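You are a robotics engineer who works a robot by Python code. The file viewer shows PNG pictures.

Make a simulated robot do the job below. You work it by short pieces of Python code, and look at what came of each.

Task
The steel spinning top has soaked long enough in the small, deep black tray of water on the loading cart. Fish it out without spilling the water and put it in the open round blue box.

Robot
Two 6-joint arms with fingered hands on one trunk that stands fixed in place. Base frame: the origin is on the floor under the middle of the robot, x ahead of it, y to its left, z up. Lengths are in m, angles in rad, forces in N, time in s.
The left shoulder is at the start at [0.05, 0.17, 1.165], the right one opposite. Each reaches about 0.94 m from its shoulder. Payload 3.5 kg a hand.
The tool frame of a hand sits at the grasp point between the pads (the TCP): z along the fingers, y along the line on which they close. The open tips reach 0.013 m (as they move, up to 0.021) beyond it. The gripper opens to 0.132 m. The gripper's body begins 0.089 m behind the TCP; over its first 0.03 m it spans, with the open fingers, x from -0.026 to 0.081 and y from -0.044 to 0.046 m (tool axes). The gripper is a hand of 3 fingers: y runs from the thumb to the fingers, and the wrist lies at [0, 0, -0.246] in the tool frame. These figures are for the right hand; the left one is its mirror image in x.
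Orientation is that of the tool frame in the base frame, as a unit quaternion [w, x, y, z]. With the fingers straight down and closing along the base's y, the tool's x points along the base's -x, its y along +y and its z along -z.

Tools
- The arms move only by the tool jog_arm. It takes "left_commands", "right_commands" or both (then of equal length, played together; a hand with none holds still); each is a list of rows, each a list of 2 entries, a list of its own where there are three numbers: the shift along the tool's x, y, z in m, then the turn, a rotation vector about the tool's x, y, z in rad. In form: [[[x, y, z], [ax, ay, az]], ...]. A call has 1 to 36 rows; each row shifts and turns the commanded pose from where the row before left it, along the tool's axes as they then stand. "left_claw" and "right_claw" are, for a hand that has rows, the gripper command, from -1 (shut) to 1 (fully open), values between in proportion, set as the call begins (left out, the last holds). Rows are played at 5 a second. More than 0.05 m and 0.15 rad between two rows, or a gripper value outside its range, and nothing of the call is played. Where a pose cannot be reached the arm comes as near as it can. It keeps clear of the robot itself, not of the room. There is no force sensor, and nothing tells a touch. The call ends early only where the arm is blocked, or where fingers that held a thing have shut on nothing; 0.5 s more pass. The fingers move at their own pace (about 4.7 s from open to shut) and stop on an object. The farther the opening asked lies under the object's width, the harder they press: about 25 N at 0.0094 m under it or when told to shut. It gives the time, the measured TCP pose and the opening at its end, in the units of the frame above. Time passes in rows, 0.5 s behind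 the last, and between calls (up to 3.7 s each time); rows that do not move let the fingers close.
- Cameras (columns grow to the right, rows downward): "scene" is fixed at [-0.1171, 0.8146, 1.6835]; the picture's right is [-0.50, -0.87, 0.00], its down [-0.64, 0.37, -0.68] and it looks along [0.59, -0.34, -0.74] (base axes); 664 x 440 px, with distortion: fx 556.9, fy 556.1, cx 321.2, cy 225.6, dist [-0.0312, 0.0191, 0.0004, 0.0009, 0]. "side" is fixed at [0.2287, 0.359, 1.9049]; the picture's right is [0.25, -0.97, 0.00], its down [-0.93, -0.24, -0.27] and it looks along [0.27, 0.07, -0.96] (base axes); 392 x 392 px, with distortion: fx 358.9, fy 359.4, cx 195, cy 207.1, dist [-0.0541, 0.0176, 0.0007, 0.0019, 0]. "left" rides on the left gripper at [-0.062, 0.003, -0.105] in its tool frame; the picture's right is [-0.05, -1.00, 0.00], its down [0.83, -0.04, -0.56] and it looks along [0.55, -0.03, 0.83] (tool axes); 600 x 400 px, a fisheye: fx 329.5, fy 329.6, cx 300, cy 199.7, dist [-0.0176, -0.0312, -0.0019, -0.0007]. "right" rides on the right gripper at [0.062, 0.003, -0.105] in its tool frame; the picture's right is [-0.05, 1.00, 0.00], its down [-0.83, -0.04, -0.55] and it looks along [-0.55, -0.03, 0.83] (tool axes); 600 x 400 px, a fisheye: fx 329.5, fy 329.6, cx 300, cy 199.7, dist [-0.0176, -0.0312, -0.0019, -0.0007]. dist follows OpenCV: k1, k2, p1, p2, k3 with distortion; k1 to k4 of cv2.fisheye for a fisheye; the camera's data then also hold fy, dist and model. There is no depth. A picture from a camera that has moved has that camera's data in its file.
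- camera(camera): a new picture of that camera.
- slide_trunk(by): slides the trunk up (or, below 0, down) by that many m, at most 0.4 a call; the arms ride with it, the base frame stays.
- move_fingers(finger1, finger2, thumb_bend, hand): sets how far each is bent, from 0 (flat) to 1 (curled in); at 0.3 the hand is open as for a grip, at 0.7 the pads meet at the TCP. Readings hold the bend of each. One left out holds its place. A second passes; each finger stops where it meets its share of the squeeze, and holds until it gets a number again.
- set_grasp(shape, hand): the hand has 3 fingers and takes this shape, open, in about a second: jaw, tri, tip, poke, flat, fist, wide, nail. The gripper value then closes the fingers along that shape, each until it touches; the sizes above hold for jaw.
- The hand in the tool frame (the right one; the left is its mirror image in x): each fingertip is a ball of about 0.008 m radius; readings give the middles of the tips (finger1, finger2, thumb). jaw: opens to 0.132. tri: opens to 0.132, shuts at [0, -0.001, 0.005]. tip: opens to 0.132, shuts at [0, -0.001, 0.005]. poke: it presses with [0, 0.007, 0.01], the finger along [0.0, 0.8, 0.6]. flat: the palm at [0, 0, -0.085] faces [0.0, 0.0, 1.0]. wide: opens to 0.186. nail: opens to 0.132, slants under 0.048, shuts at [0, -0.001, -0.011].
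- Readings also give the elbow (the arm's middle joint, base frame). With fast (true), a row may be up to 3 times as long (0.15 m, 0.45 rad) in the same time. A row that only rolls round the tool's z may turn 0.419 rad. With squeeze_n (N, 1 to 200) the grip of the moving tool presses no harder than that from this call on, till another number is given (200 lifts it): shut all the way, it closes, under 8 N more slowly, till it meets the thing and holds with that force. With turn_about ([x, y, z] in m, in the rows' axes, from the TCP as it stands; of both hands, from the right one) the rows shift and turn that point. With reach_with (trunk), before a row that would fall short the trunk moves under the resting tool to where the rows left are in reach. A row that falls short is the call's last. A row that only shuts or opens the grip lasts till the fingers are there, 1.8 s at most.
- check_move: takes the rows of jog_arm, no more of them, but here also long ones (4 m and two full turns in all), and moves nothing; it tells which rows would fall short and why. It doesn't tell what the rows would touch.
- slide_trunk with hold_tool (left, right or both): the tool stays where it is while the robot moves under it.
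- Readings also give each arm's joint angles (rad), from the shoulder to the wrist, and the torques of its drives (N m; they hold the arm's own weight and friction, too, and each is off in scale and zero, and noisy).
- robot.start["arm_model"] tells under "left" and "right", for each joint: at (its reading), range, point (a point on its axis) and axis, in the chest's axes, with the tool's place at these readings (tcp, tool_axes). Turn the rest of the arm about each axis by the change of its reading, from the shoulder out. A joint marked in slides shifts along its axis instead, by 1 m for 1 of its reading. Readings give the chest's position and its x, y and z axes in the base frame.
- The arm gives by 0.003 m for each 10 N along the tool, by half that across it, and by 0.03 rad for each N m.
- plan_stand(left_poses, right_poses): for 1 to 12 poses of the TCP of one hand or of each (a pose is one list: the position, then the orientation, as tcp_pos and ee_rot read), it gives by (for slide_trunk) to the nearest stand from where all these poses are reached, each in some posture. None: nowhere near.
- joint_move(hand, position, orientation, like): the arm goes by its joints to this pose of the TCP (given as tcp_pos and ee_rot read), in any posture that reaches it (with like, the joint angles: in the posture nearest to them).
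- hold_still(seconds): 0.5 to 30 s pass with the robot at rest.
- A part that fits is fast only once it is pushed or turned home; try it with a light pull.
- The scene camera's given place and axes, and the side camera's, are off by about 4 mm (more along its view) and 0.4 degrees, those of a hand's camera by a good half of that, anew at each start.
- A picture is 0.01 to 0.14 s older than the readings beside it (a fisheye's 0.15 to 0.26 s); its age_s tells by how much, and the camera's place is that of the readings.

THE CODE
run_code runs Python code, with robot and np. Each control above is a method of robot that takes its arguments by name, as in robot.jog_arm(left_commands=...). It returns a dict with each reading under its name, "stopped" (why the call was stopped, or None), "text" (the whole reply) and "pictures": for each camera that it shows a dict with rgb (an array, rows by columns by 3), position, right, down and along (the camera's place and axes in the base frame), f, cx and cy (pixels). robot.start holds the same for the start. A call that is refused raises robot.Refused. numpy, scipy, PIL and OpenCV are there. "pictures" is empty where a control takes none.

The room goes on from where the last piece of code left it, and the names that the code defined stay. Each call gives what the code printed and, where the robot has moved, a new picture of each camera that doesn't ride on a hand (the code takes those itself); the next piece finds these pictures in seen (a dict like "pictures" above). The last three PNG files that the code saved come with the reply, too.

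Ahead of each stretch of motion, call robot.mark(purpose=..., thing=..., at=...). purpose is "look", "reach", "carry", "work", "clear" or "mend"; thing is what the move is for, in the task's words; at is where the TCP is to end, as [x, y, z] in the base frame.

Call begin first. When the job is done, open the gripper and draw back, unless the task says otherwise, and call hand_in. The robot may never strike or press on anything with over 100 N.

Request:
begin()

```text
The code runs in /workdir/runs/start0.
time: 0.0
left_tcp_pos: [0.2208, 0.6819, 1.093]
left_ee_rot: [0.001, 0.0, 1.0, 0.001]
left_finger_gap: 0.1321
left_shape: jaw
left_bend: [0.3, 0.3, 0.3]
left_fingertips: [[-0.0123, 0.0745, 0.0051], [0.0124, 0.0735, 0.0056], [-0.0004, -0.0747, 0.0041]]
left_joint angles: [1.25, 1.885, 0.0, 0.147, 0.0, -1.885, 0.321]
left_joint torques: [-0.54, 12.33, 0.12, 7.95, 0.01, 0.02, 0.0]
left_elbow: [0.1891, 0.5907, 1.3107]
right_tcp_pos: [0.4749, 0.0904, 1.1548]
right_ee_rot: [0.002, 0.0, 1.0, 0.0]
right_finger_gap: 0.132
right_shape: jaw
right_bend: [0.3, 0.3, 0.3]
right_fingertips: [[0.012, 0.0742, 0.0051], [-0.0122, 0.074, 0.0048], [-0.0004, -0.0748, 0.0035]]
right_joint angles: [-0.548, 2.012, 0.0, 0.131, 0.0, -2.011, -1.023]
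right_joint torques: [-0.75, 8.63, -0.85, 9.96, 0.12, 0.28, 0.12]
right_elbow: [0.3985, 0.0416, 1.3569]
trunk travel left (down, up): [-0.65, 0.06]
chest position: [0.0003, 0.0013, 1.1658]
chest axes: [[1.0, -0.0002, 0.0003], [0.0002, 1.0, -0.0009], [-0.0003, 0.0009, 1.0]]
at 0 s; pictures: scene, side
```

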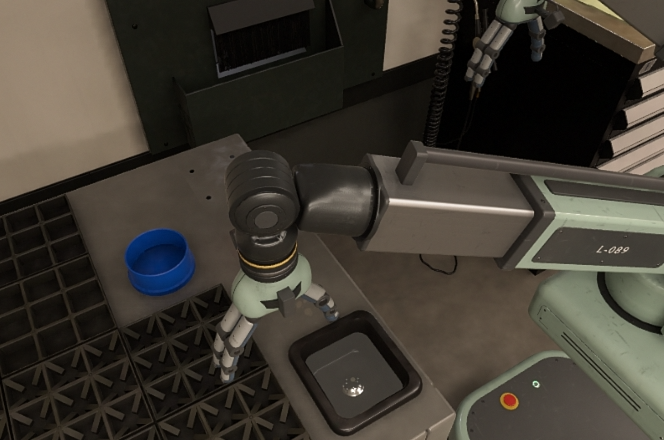

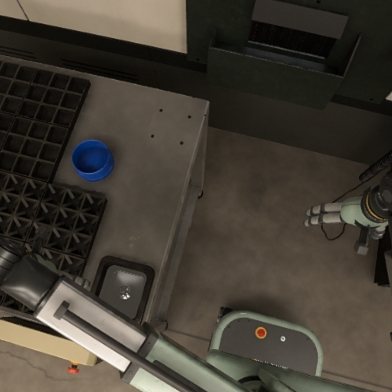

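```python
import cv2
from PIL import Image
print(robot.start.keys())
P=robot.start['pictures']
for k,v in P.items():
    print(k,{a:b for a,b in v.items() if a!='rgb'})
print(robot.start['arm_model']['left'])
L=robot.camera(camera='left')
print(L['text'])
lp=L['pictures']['left']
print({a:b for a,b in lp.items() if a!='rgb'})
def sv(img,name,box=None,s=1):
    if box: img=img[box[1]:box[3],box[0]:box[2]]
    img=cv2.resize(np.ascontiguousarray(img),None,fx=s,fy=s,interpolation=cv2.INTER_CUBIC)
    Image.fromarray(img).save(name)
sv(lp['rgb'],'l.png',s=2)
sv(P['scene']['rgb'],'sc.png',(270,290,450,440),6)
sv(P['side']['rgb'],'si.png',(60,230,190,350),8)
```

```text
dict_keys(['stopped', 'text', 'time', 'left_tcp_pos', 'left_ee_rot', 'left_finger_gap', 'left_shape', 'left_bend', 'left_fingertips', 'left_joint angles', 'left_joint torques', 'left_elbow', 'right_tcp_pos', 'right_ee_rot', 'right_finger_gap', 'right_shape', 'right_bend', 'right_fingertips', 'right_joint angles', 'right_joint torques', 'right_elbow', 'trunk travel left (down, up)', 'chest position', 'chest axes', 'pictures', 'arm_model'])
scene {'position': array([-0.1171,  0.8146,  1.6835]), 'right': array([-0.5008, -0.8656,  0.    ]), 'down': array([-0.6374,  0.3688, -0.6765]), 'along': array([ 0.5856, -0.3388, -0.7364]), 'f': 556.9, 'cx': 321.2, 'cy': 225.6, 'fy': 556.1, 'dist': array([-0.0312,  0.0191,  0.0004,  0.0009,  0.    ]), 'model': 'radial', 'age_s': 0.05}
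right {'position': array([0.4139, 0.0941, 1.2591]), 'right': array([0.0528, 0.9986, 0.0014]), 'down': array([ 0.8288, -0.0446,  0.5577]), 'along': array([ 0.557 , -0.0284, -0.8301]), 'f': 329.5, 'cx': 300.0, 'cy': 199.7, 'fy': 329.6, 'dist': array([-0.0176, -0.0312, -0.0019, -0.0007]), 'model': 'fisheye', 'age_s': 0.21}
left {'position': array([0.2818, 0.6855, 1.1989]), 'right': array([ 5.210e-02, -9.987e-01, -8.000e-04]), 'down': array([-0.8307, -0.0438,  0.555 ]), 'along': array([-0.5542, -0.0283, -0.8319]), 'f': 329.5, 'cx': 300.0, 'cy': 199.7, 'fy': 329.6, 'dist': array([-0.0176, -0.0312, -0.0019, -0.0007]), 'model': 'fisheye', 'age_s': 0.227}
side {'position': array([0.2287, 0.359 , 1.9049]), 'right': array([ 0.2486, -0.9686,  0.    ]), 'down': array([-0.9314, -0.239 , -0.2744]), 'along': array([ 0.2658,  0.0682, -0.9616]), 'f': 358.9, 'cx': 195.0, 'cy': 207.1, 'fy': 359.4, 'dist': array([-0.0541,  0.0176,  0.0007,  0.0019,  0.    ]), 'model': 'radial', 'age_s': 0.095}
{'at': [1.24983, 1.88496, 0.00017, 0.14696, -0.00017, -1.88496, 0.32062], 'range': [[-1.8675, 1.8675], [0.66323, 2.40855], [0.0, 0.0], [0.0, 0.27925], [-2.86234, 2.86234], [-2.00713, 2.00713], [-3.00197, 3.00197]], 'point': [[0.0503, 0.1691, -0.1292], [0.0503, 0.169, 0.0008], [0.1403, 0.4396, 0.0938], [0.1904, 0.5902, 0.1455], [0.1904, 0.5902, 0.1455], [0.2204, 0.6804, 0.1765], [0.2204, 0.6805, 0.1115]], 'axis': [[0.0003, -0.0009, 1.0], [0.949, -0.3154, -0.0006], [0.0, 0.0, 0.0], [0.3, 0.9022, 0.3098], [-0.3, -0.9022, -0.3098], [0.949, -0.3154, -0.0007], [0.0004, -0.001, 1.0]], 'slides': [False, False, False, True, False, False, False], 'tcp': [0.2203, 0.6807, -0.0699], 'tool_axes': [[-1.0, 0.0002, 0.0004], [0.0002, 1.0, 0.001], [-0.0004, 0.001, -1.0]]}
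taken
{'position': array([0.2818, 0.6855, 1.1989]), 'right': array([ 5.210e-02, -9.987e-01, -8.000e-04]), 'down': array([-0.8307, -0.0438,  0.555 ]), 'along': array([-0.5542, -0.0283, -0.8319]), 'f': 329.5, 'cx': 300.0, 'cy': 199.7, 'fy': 329.6, 'dist': array([-0.0176, -0.0312, -0.0019, -0.0007]), 'model': 'fisheye', 'age_s': 0.227}
at 0 s; pictures: l.png, sc.png, si.png
```

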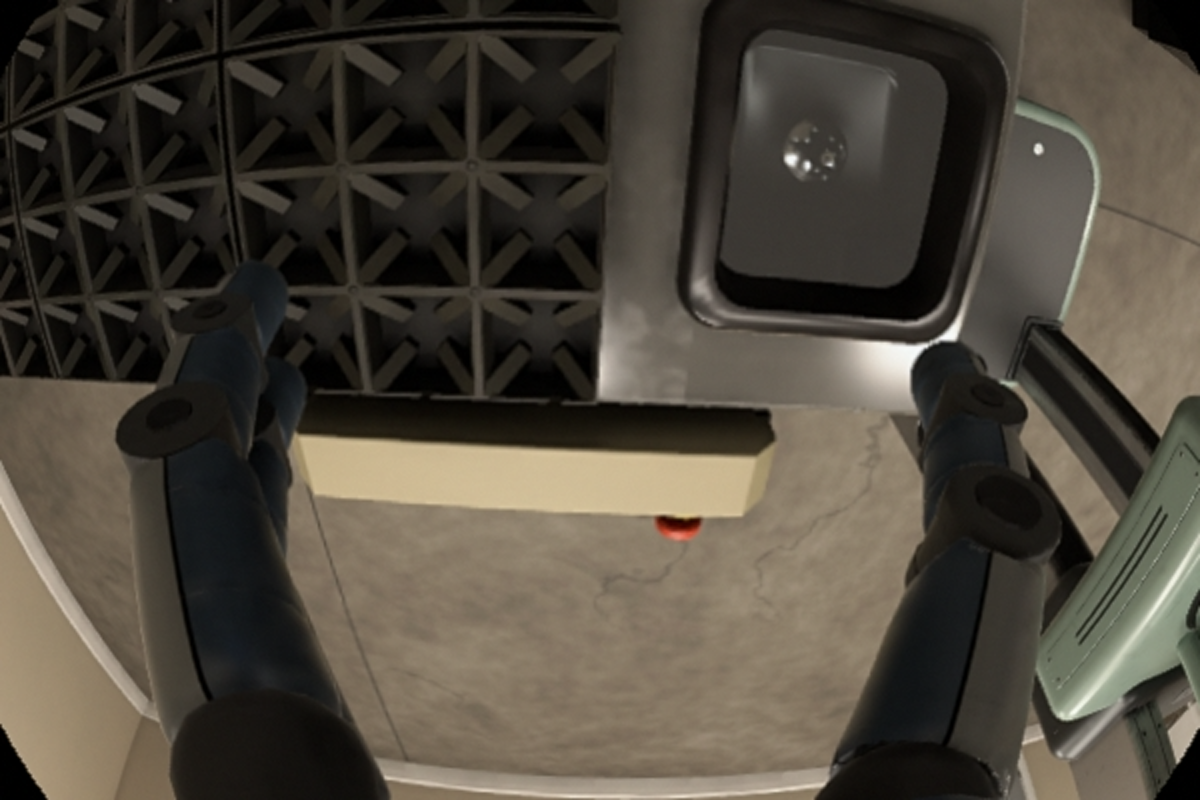

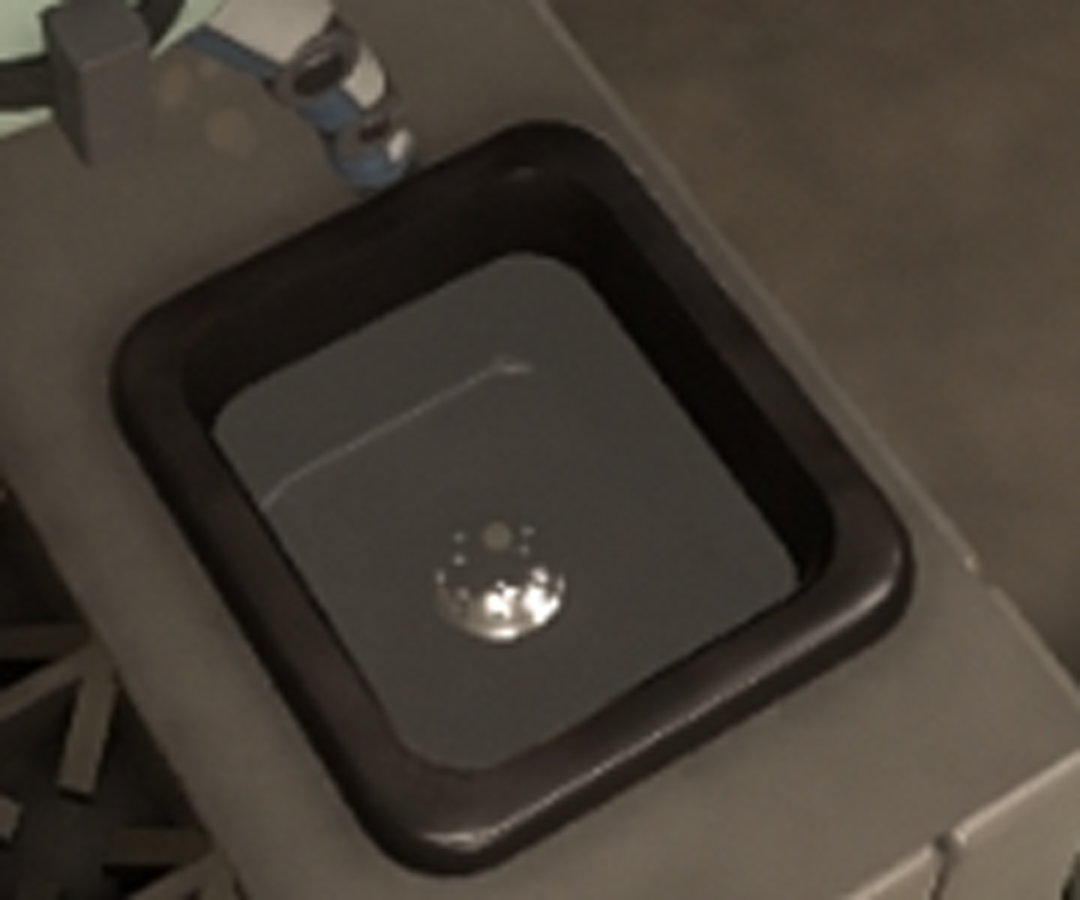

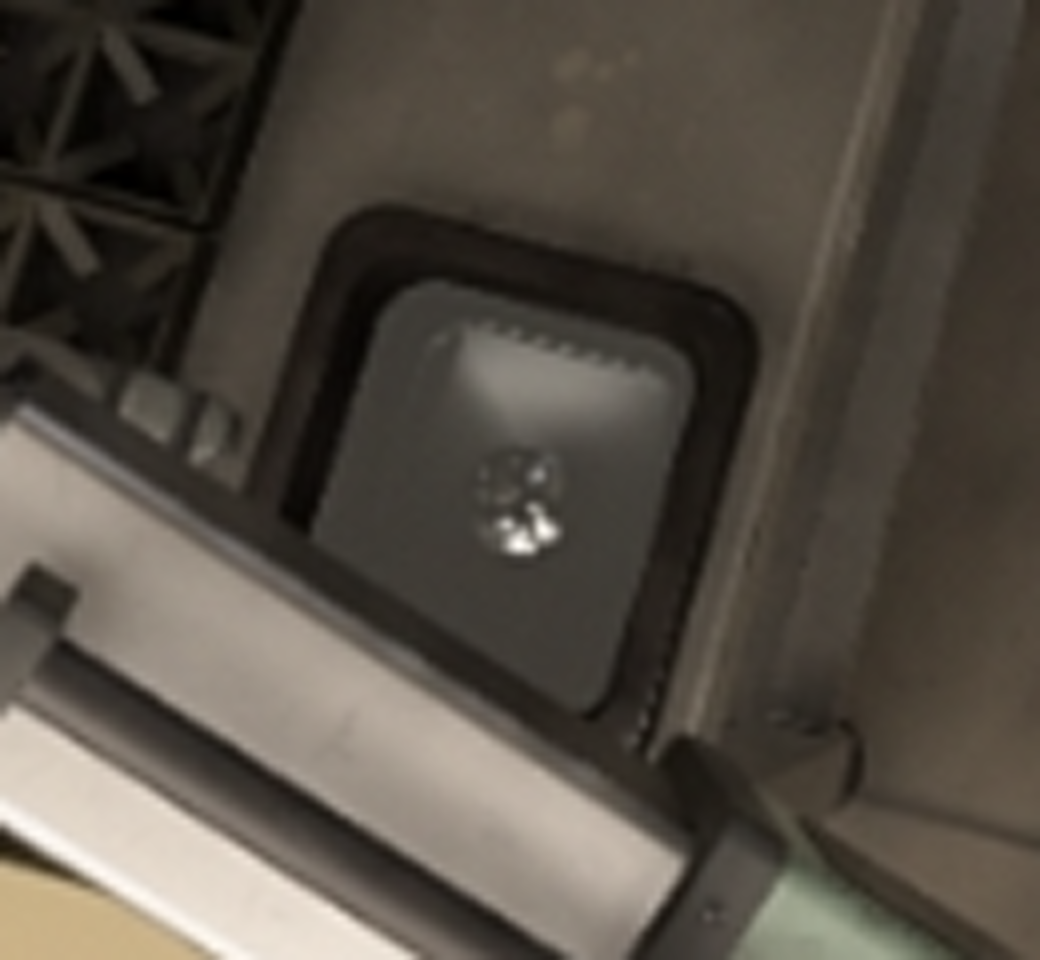

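```python
from scipy.spatial.transform import Rotation as Rot
from scipy.optimize import least_squares
def K(p): return np.array([[p['f'],0,p['cx']],[0,p.get('fy',p['f']),p['cy']],[0,0,1.]])
def RM(p):
    R=np.array([p['right'],p['down'],p['along']]); u,s,vt=np.linalg.svd(R); return u@vt
def ray(p,uv):
    pt=np.array(uv,float).reshape(1,1,2)
    if p['model']=='fisheye': n=cv2.fisheye.undistortPoints(pt,K(p),np.array(p['dist']))
    else: n=cv2.undistortPoints(pt,K(p),np.array(p['dist']))
    d=RM(p).T@np.array([n[0,0,0],n[0,0,1],1]); return np.array(p['position']),d/np.linalg.norm(d)
def proj(p,X):
    X=np.array(X,float).reshape(-1,3); c=(X-p['position'])@RM(p).T
    if p['model']=='fisheye': u,_=cv2.fisheye.projectPoints(c.reshape(-1,1,3),np.zeros(3),np.zeros(3),K(p),np.array(p['dist']))
    else: u,_=cv2.projectPoints(c.reshape(-1,1,3),np.zeros(3),np.zeros(3),K(p),np.array(p['dist']))
    return u.reshape(-1,2)
def tri(obs):
    A=np.zeros((3,3));b=np.zeros(3)
    rs=[ray(p,uv) for p,uv in obs]
    for o,d in rs:
        M=np.eye(3)-np.outer(d,d);A+=M;b+=M@o
    X=np.linalg.solve(A,b)
    return X.round(4),[round(float(np.linalg.norm(np.cross(X-o,d))),4) for o,d in rs]
def onz(p,uv,z):
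    o,d=ray(p,uv); return (o+d*(z-o[2])/d[2]).round(4)
def uz(box,s,u,v): return (box[0]+(u+.5)/s-.5, box[1]+(v+.5)/s-.5)
sc,si=P['scene'],P['side']
def avg(cam,n=8):
    ps=[robot.camera(camera=cam)['pictures'][cam] for _ in range(n)]
    p=dict(ps[-1]); p['rgb']=np.mean([q['rgb'].astype(float) for q in ps],0); return p
def g(img,gam=0.7): return (255*(np.clip(img,0,255)/255.)**gam).astype(np.uint8)
sc0,si0,l0=avg('scene'),avg('side'),avg('left')
sv(g(l0['rgb']),'l.png',(375,45,440,105),14)
sv(g(sc0['rgb']),'sc.png',(333,366,373,406),20)
sv(g(si0['rgb']),'si.png',(110,278,140,308),26)
print(tri([(sc,uz((270,290),6,500,595)),(si,uz((60,230),8,518,510)),(lp,(407,75))]))
```

```text
(array([0.2179, 0.565 , 0.8451]), [0.0037, 0.0038, 0.0017])
at 0 s; pictures: l.png, sc.png, si.png
```

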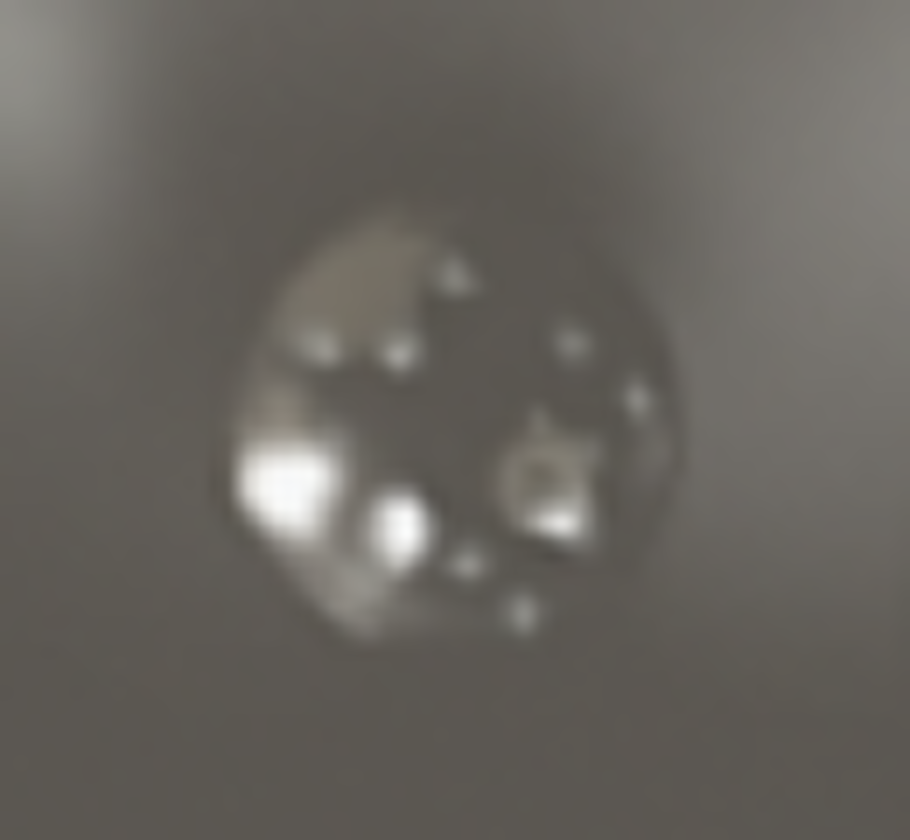

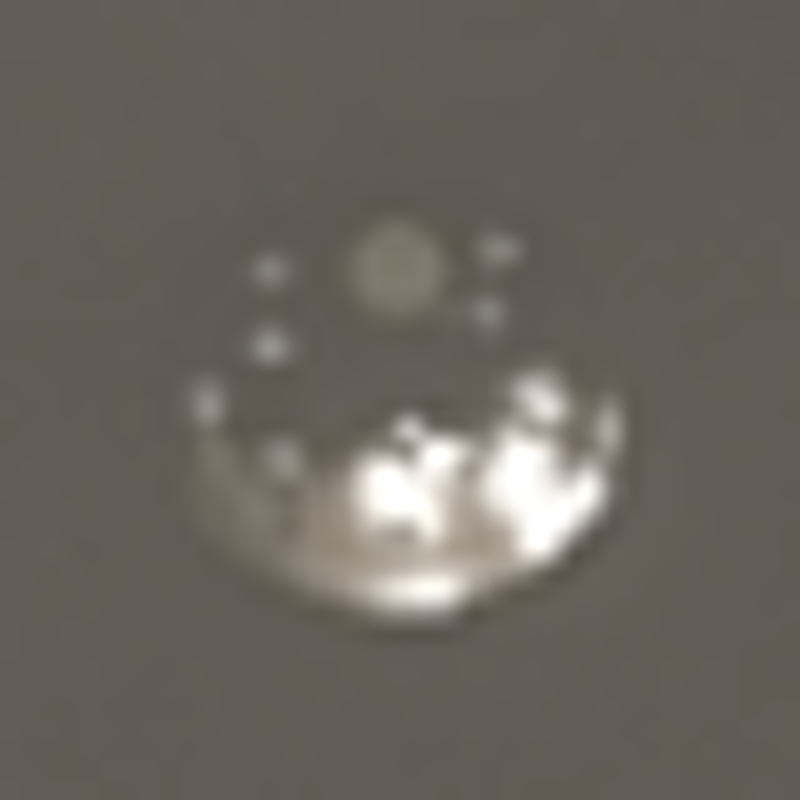

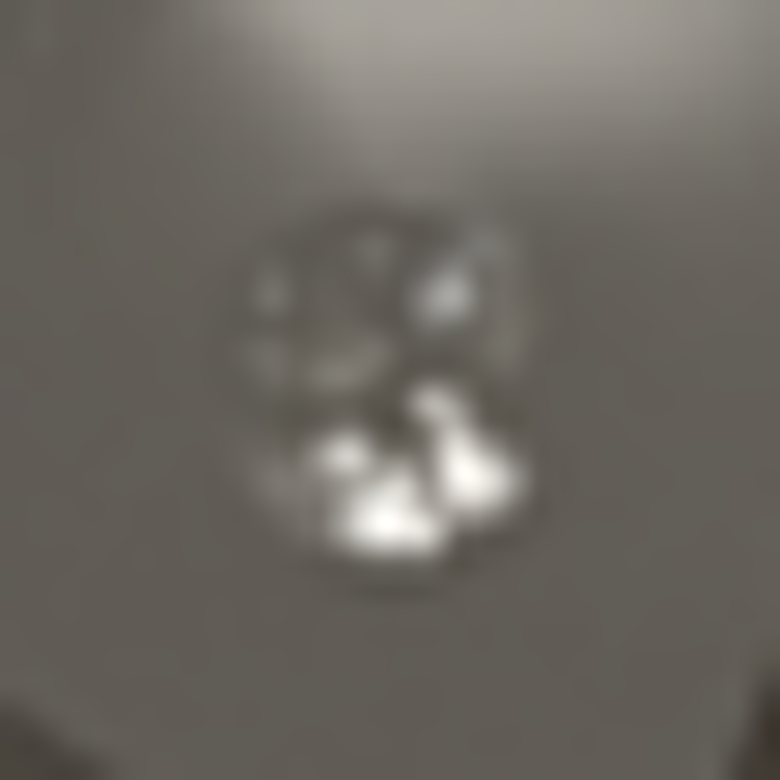

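```python
sc0,si0,l0=avg('scene',24),avg('side',24),avg('left',24)
def st(p,box,s,name,lo=None,hi=None):
    im=p['rgb'][box[1]:box[3],box[0]:box[2]].astype(np.float32)
    im=cv2.resize(im,None,fx=s,fy=s,interpolation=cv2.INTER_CUBIC)
    m=np.median(im.reshape(-1,3),0)
    lo=lo or 12; hi=hi or 30
    im=np.clip((im-m+lo)/(lo+hi),0,1)*255
    Image.fromarray(im.astype(np.uint8)).save(name)
st(l0,(375,45,440,105),14,'l.png',20,25)
st(sc0,(333,366,373,406),20,'sc.png',8,14)
st(si0,(110,278,140,308),26,'si.png',10,20)
```

```text
at 0 s; pictures: l.png, sc.png, si.png
```

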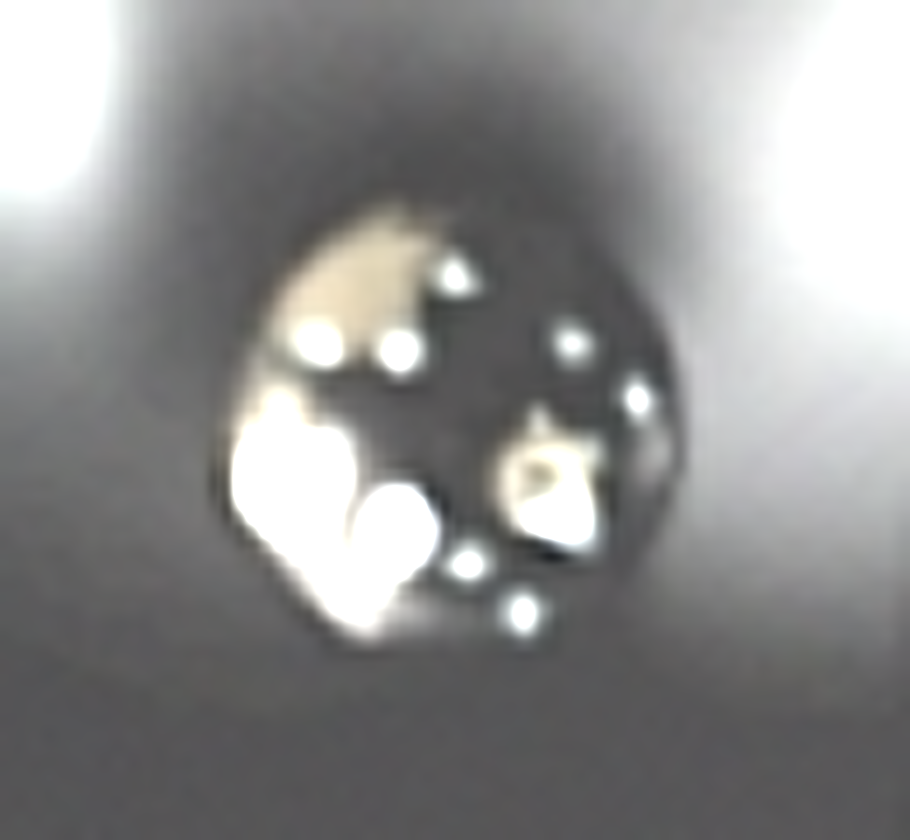

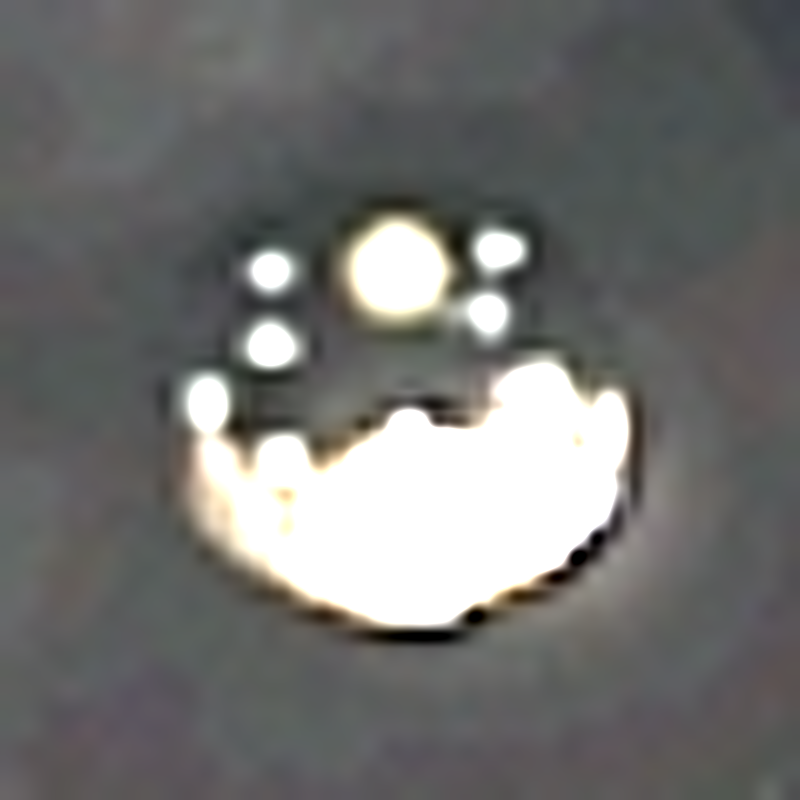

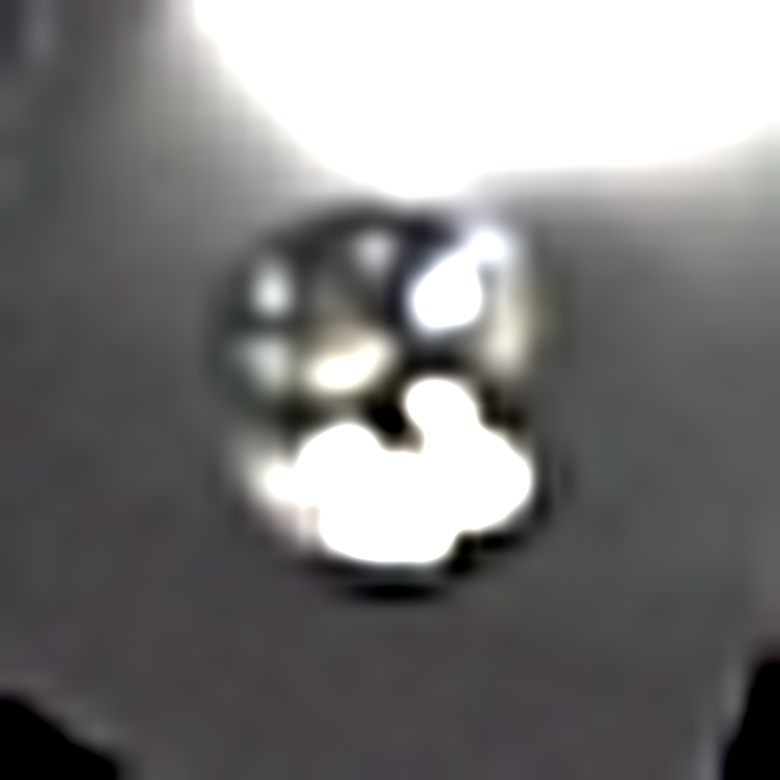

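```python
bl,bs,bi=(375,45),(333,366),(110,278)
print('stem',tri([(sc0,uz(bs,20,398,268)),(l0,uz(bl,14,546,480))]))
X,_=tri([(sc0,uz(bs,20,398,268)),(l0,uz(bl,14,546,480))])
print((proj(si0,X)-bi+.5)*26)
print('body',tri([(sc0,uz(bs,20,405,435)),(l0,uz(bl,14,455,420))]))
print('body',tri([(si0,uz(bi,26,385,385)),(l0,uz(bl,14,455,420))]))
sv(g(l0['rgb'],.55),'l.png',(290,0,530,220),5)
sv(g(sc0['rgb'],.55),'sc.png',(270,290,470,440),6)
sv(g(si0['rgb'],.55),'si.png',(60,230,190,350),8)
```

```text
stem (array([0.2197, 0.5629, 0.868 ]), [0.0004, 0.0004])
[[387.02996231 419.96278066]]
body (array([0.2184, 0.5615, 0.8403]), [0.0002, 0.0002])
body (array([0.2221, 0.5669, 0.8559]), [0.001, 0.001])
at 0 s; pictures: l.png, sc.png, si.png
```

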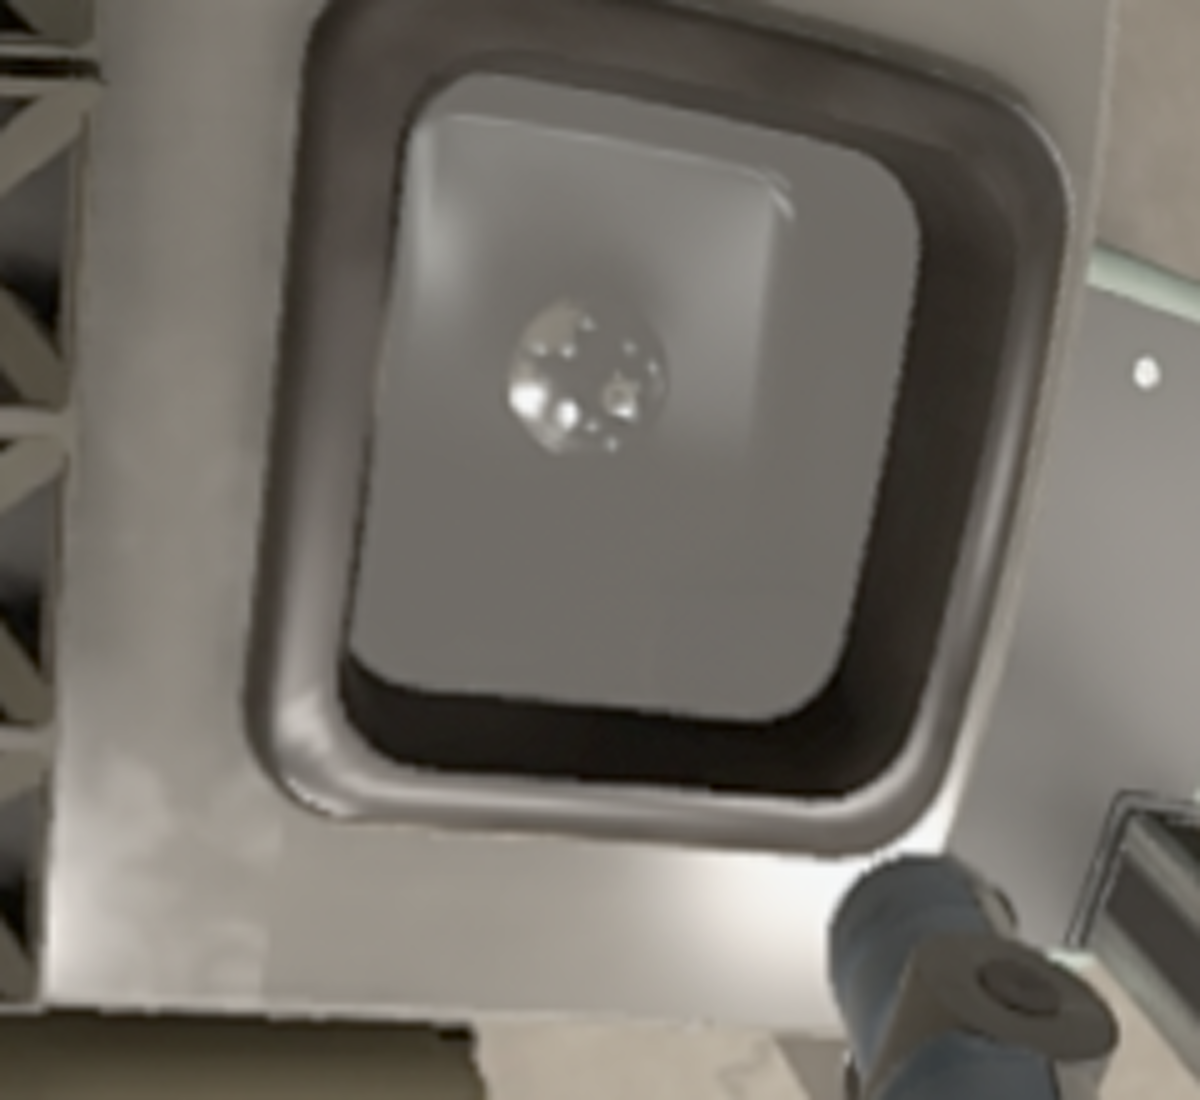

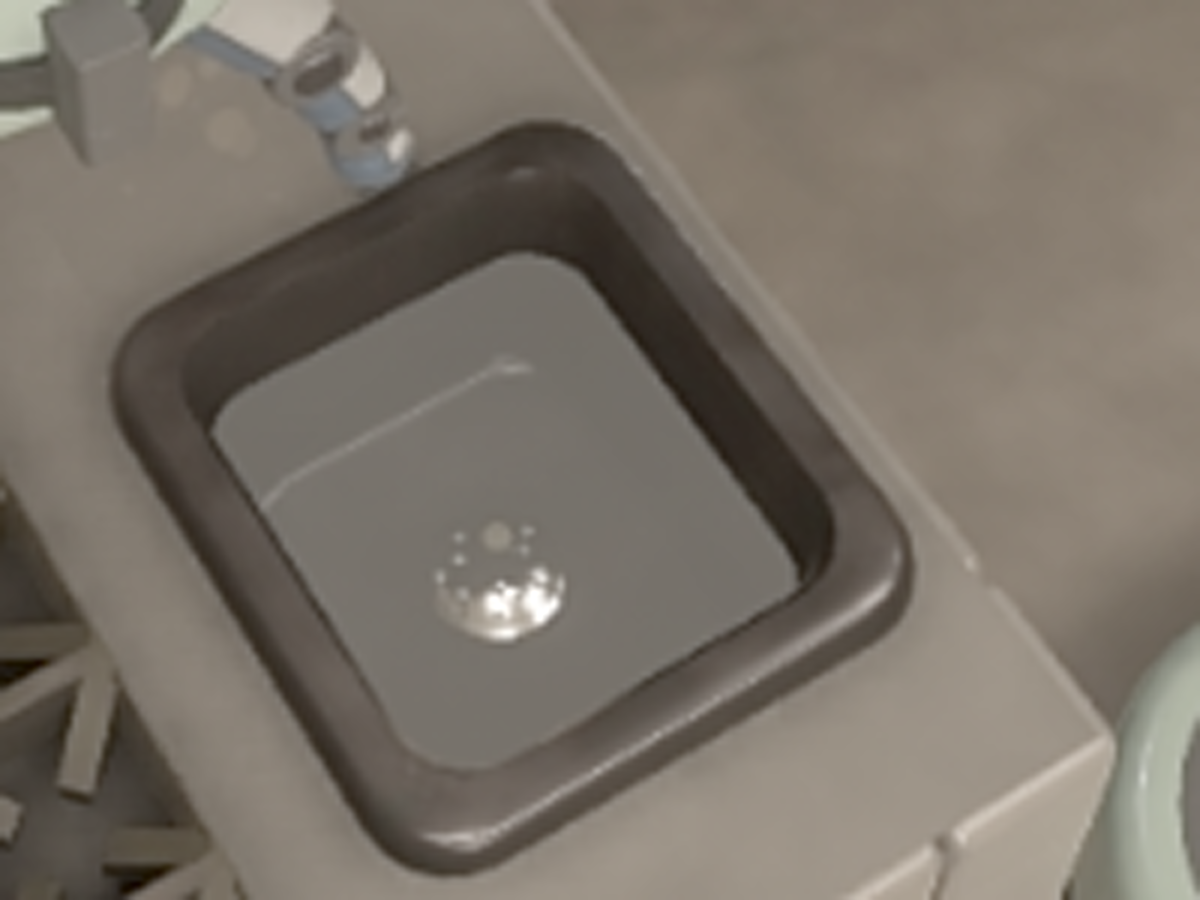

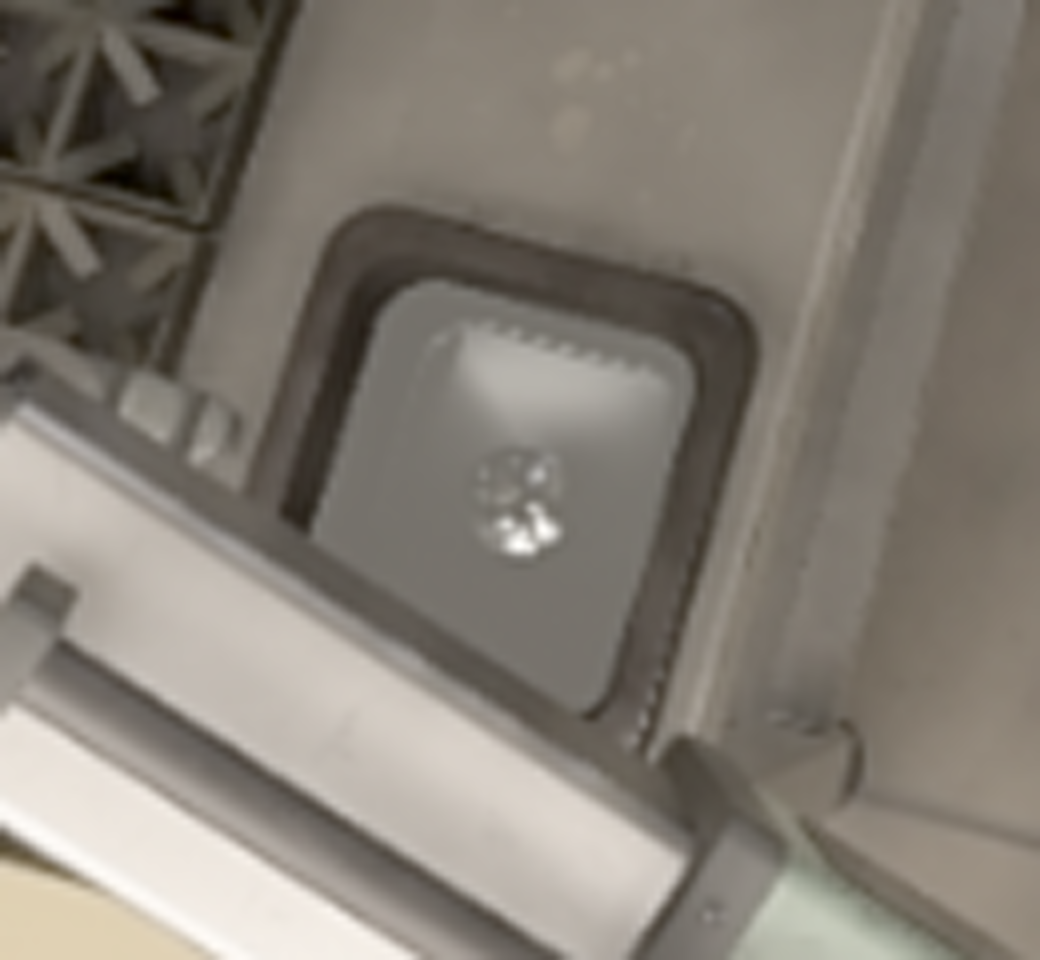

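```python
def sdrr(xy,cx,cy,a,b,r,th):
    c,s=np.cos(th),np.sin(th); d=xy-[cx,cy]; u=np.abs(d@[c,s])-(a-r); v=np.abs(d@[-s,c])-(b-r)
    return np.hypot(np.maximum(u,0),np.maximum(v,0))+np.minimum(np.maximum(u,v),0)-r
def fitrr(obs,x0):
    rs=[ray(p,uv) for p,uv in obs]; O=np.array([r[0] for r in rs]);D=np.array([r[1] for r in rs])
    def f(x):
        X=O+D*((x[6]-O[:,2])/D[:,2])[:,None]; return sdrr(X[:,:2],*x[:6])
    r=least_squares(f,x0); return r.x.round(4),np.abs(r.fun).max().round(4)
BL=lambda pts:[(l0,uz((290,0),5,*q)) for q in pts]
BS=lambda pts:[(sc0,uz((270,290),6,*q)) for q in pts]
BI=lambda pts:[(si0,uz((60,230),8,*q)) for q in pts]
oL=BL([(305,60),(285,250),(262,480),(245,700),(275,785),(350,820),(600,838),(830,855),(920,820),(990,620),(1045,380),(1072,220),(1040,115),(950,70),(750,20)])
oS=BS([(110,380),(135,320),(250,255),(450,155),(545,120),(610,145),(750,330),(900,525),(914,570),(885,635),(700,745),(500,865),(450,875),(385,845),(250,640),(130,430)])
oI=BI([(330,235),(390,203),(550,240),(720,288),(760,350),(715,530),(668,700),(285,380),(250,480)])
print('outer L+S',fitrr(oL+oS,[.22,.56,.09,.08,.02,0,.9]))
print('outer all',fitrr(oL+oS+oI,[.22,.56,.09,.08,.02,0,.9]))
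wL=BL([(420,110),(480,72),(650,103),(850,150),(905,185),(920,240),(885,450),(845,650),(810,705),(760,720),(600,705),(420,688),(365,665)])
wS=BS([(220,415),(260,385),(400,308),(520,252),(580,275),(690,425),(790,565)])
wI=BI([(380,315),(435,278),(550,303),(660,335),(692,375),(345,425),(315,525)])
print('water L+S',fitrr(wL+wS,[.22,.56,.07,.06,.02,0,.88]))
print('water all',fitrr(wL+wS+wI,[.22,.56,.07,.06,.02,0,.88]))
iL=BL([(400,170),(375,400),(345,640),(345,720),(400,765),(600,783),(830,800),(900,765)])
iS=BS([(215,440),(300,570),(400,735),(470,770),(540,745),(680,665),(800,590),(832,540)])
print('inner L+S',fitrr(iL+iS+BI([(690,400),(650,550),(610,690)]),[.22,.56,.07,.06,.02,0,.9]))
# cart top: stains
print('stain',tri(BS([(232,130)])+BI([(570,125)])),tri(BS([(178,85)])+BI([(572,65)])))
sv(g(sc0['rgb'],.7),'sc.png',(100,130,280,310),6)
sv(g(si0['rgb'],.7),'si.png',(55,85,225,200),7)
```

```text
outer L+S (array([2.198e-01, 5.626e-01, 8.660e-02, 7.930e-02, 2.500e-02, 9.000e-04,
       9.062e-01]), np.float64(0.0016))
outer all (array([0.2203, 0.565 , 0.0867, 0.0787, 0.0239, 0.003 , 0.9095]), np.float64(0.0048))
water L+S (array([0.2191, 0.5621, 0.065 , 0.0568, 0.0169, 0.0062, 0.8829]), np.float64(0.001))
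water all (array([0.2201, 0.5658, 0.0662, 0.0613, 0.0253, 0.0222, 0.8837]), np.float64(0.0063))
inner L+S (array([0.2131, 0.5655, 0.0626, 0.0599, 0.0117, 0.0083, 0.9164]), np.float64(0.0025))
stain (array([0.3488, 0.5746, 0.9049]), [0.0043, 0.0043]) (array([0.3696, 0.5803, 0.9048]), [0.0043, 0.0043])
at 0 s; pictures: sc.png, si.png
```

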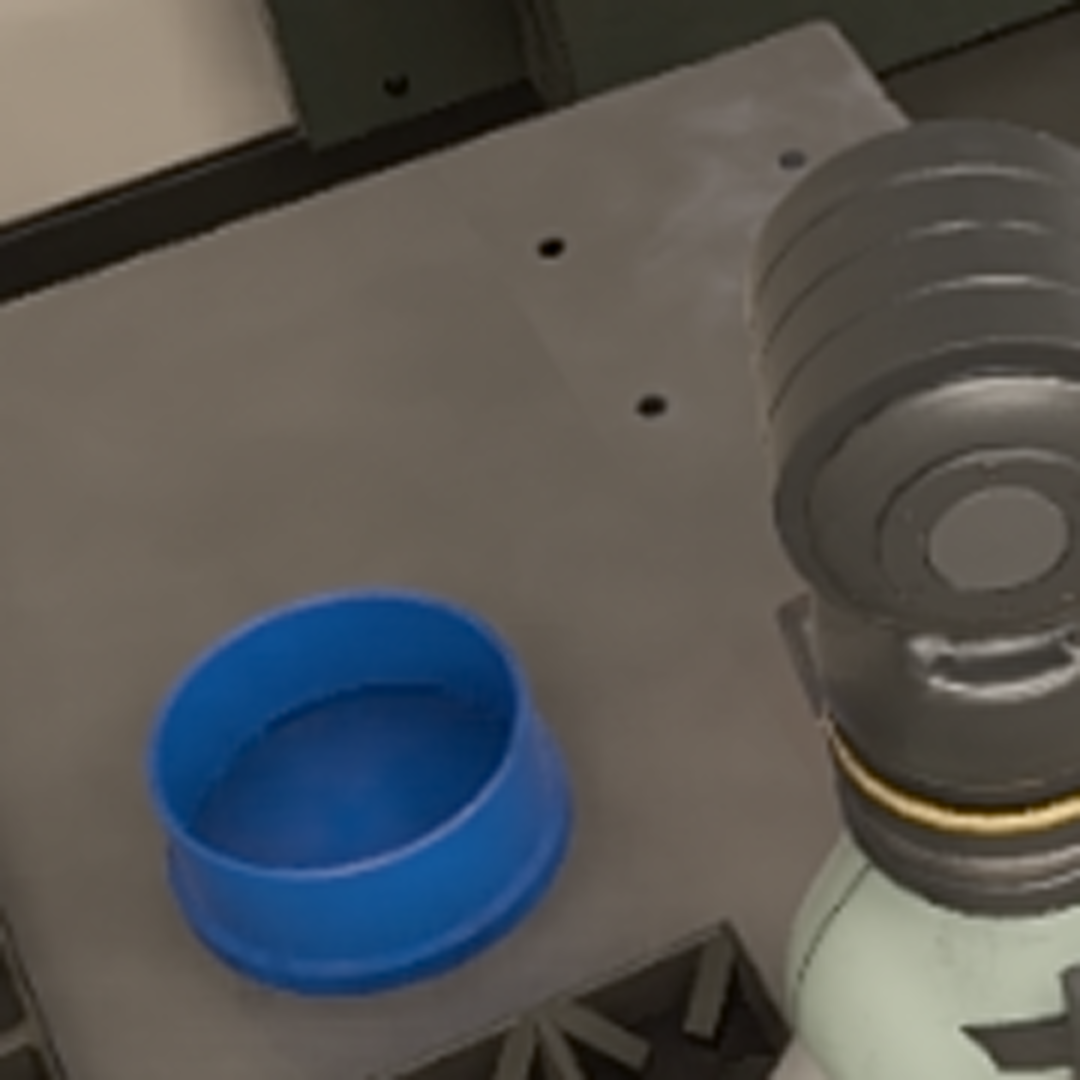

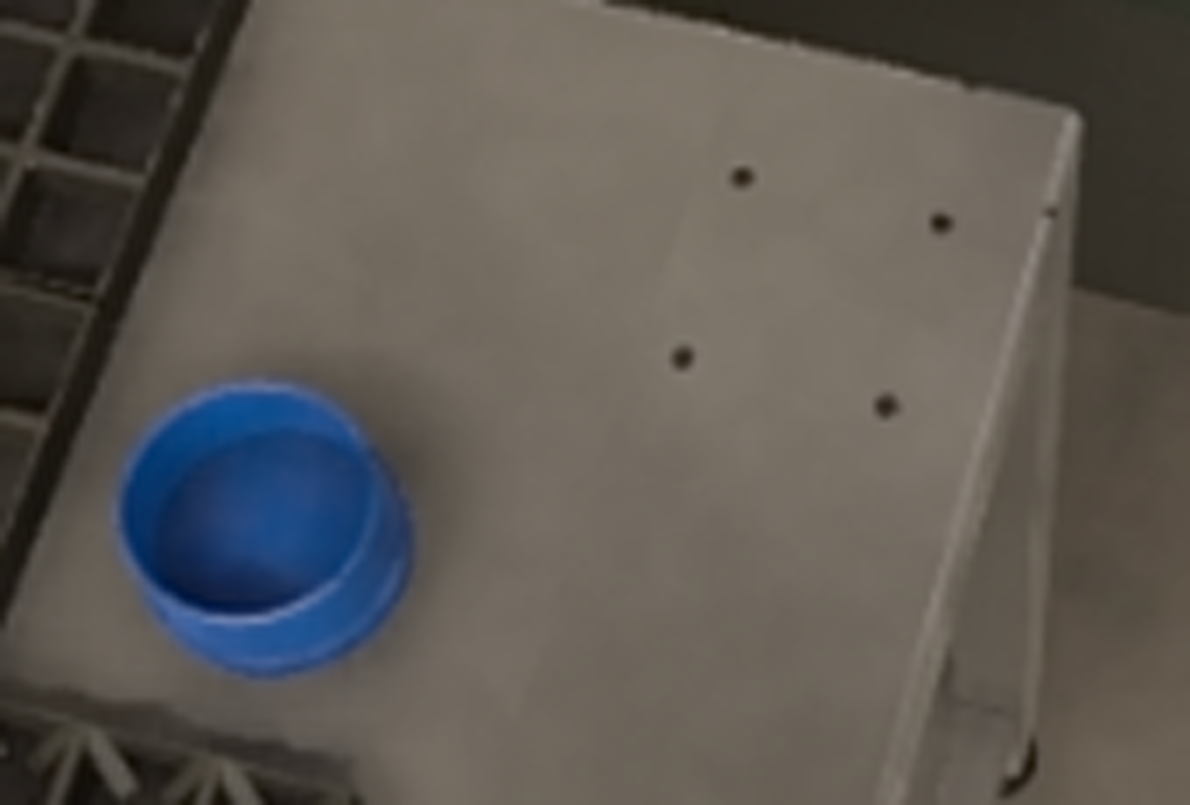

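```python
CS=lambda pts:[(sc0,uz((100,130),6,*q)) for q in pts]
CI=lambda pts:[(si0,uz((55,85),7,*q)) for q in pts]
pairs=[((551,247),(742,177)),((651,405),(682,358)),((792,159),(941,222)),((825,22),(1076,113))]
for a,b in pairs: print(tri(CS([a])+CI([b])))
def fitc(obs,x0):
    rs=[ray(p,uv) for p,uv in obs]; O=np.array([r[0] for r in rs]);D=np.array([r[1] for r in rs])
    def f(x):
        X=O+D*((x[2]-O[:,2])/D[:,2])[:,None]; return np.hypot(X[:,0]-x[0],X[:,1]-x[1])-x[3]
    r=least_squares(f,x0); return r.x.round(4),np.abs(r.fun).max().round(4)
rS=CS([(155,765),(185,690),(270,620),(380,594),(470,615),(522,690),(500,775),(420,845),(310,875),(210,855)])
rI=CI([(121,510),(150,437),(250,384),(330,405),(374,480),(345,565),(240,621),(160,595)])
print('rim',fitc(rS+rI,[.6,.7,.95,.06]))
bS=CS([(170,880),(220,955),(330,995),(440,972),(530,900),(573,810)])
bI=CI([(170,630),(265,678),(350,648),(400,590),(414,535)])
print('base',fitc(bS+bI,[.6,.7,.9,.06]))
print('corner',tri(BS([(1108,740)])+BL([(945,1040)])))
for z in (.83,.9): print(z,onz(*BS([(1108,740)])[0],z),onz(*BL([(500,1013)])[0],z),onz(*BL([(1100,200)])[0],z),onz(*BS([(700,210)])[0],z),onz(*BI([(850,200)])[0],z))
sv(g(sc0['rgb'],.6),'sc.png',None,2)
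sv(g(si0['rgb'],.6),'si.png',None,3)
```

```text
(array([0.7881, 0.6135, 0.8963]), [0.0044, 0.0044])
(array([0.6931, 0.6137, 0.8985]), [0.0042, 0.0042])
(array([0.7881, 0.5203, 0.8968]), [0.0039, 0.0039])
(array([0.8604, 0.4752, 0.8926]), [0.0039, 0.0039])
rim (array([0.5621, 0.7567, 0.9476, 0.0529]), np.float64(0.0073))
base (array([0.5593, 0.7565, 0.8994, 0.0561]), np.float64(0.0062))
corner (array([0.0873, 0.4675, 0.9072]), [0.0078, 0.0078])
0.83 [0.104  0.4418 0.83  ] [0.0384 0.5485 0.83  ] [0.2921 0.4218 0.83  ] [0.2947 0.4418 0.83  ] [0.3605 0.4834 0.83  ]
0.9 [0.0858 0.4724 0.9   ] [0.0846 0.5745 0.9   ] [0.2902 0.4718 0.9   ] [0.261  0.4724 0.9   ] [0.3519 0.4753 0.9   ]
at 0 s; pictures: sc.png, si.png
```

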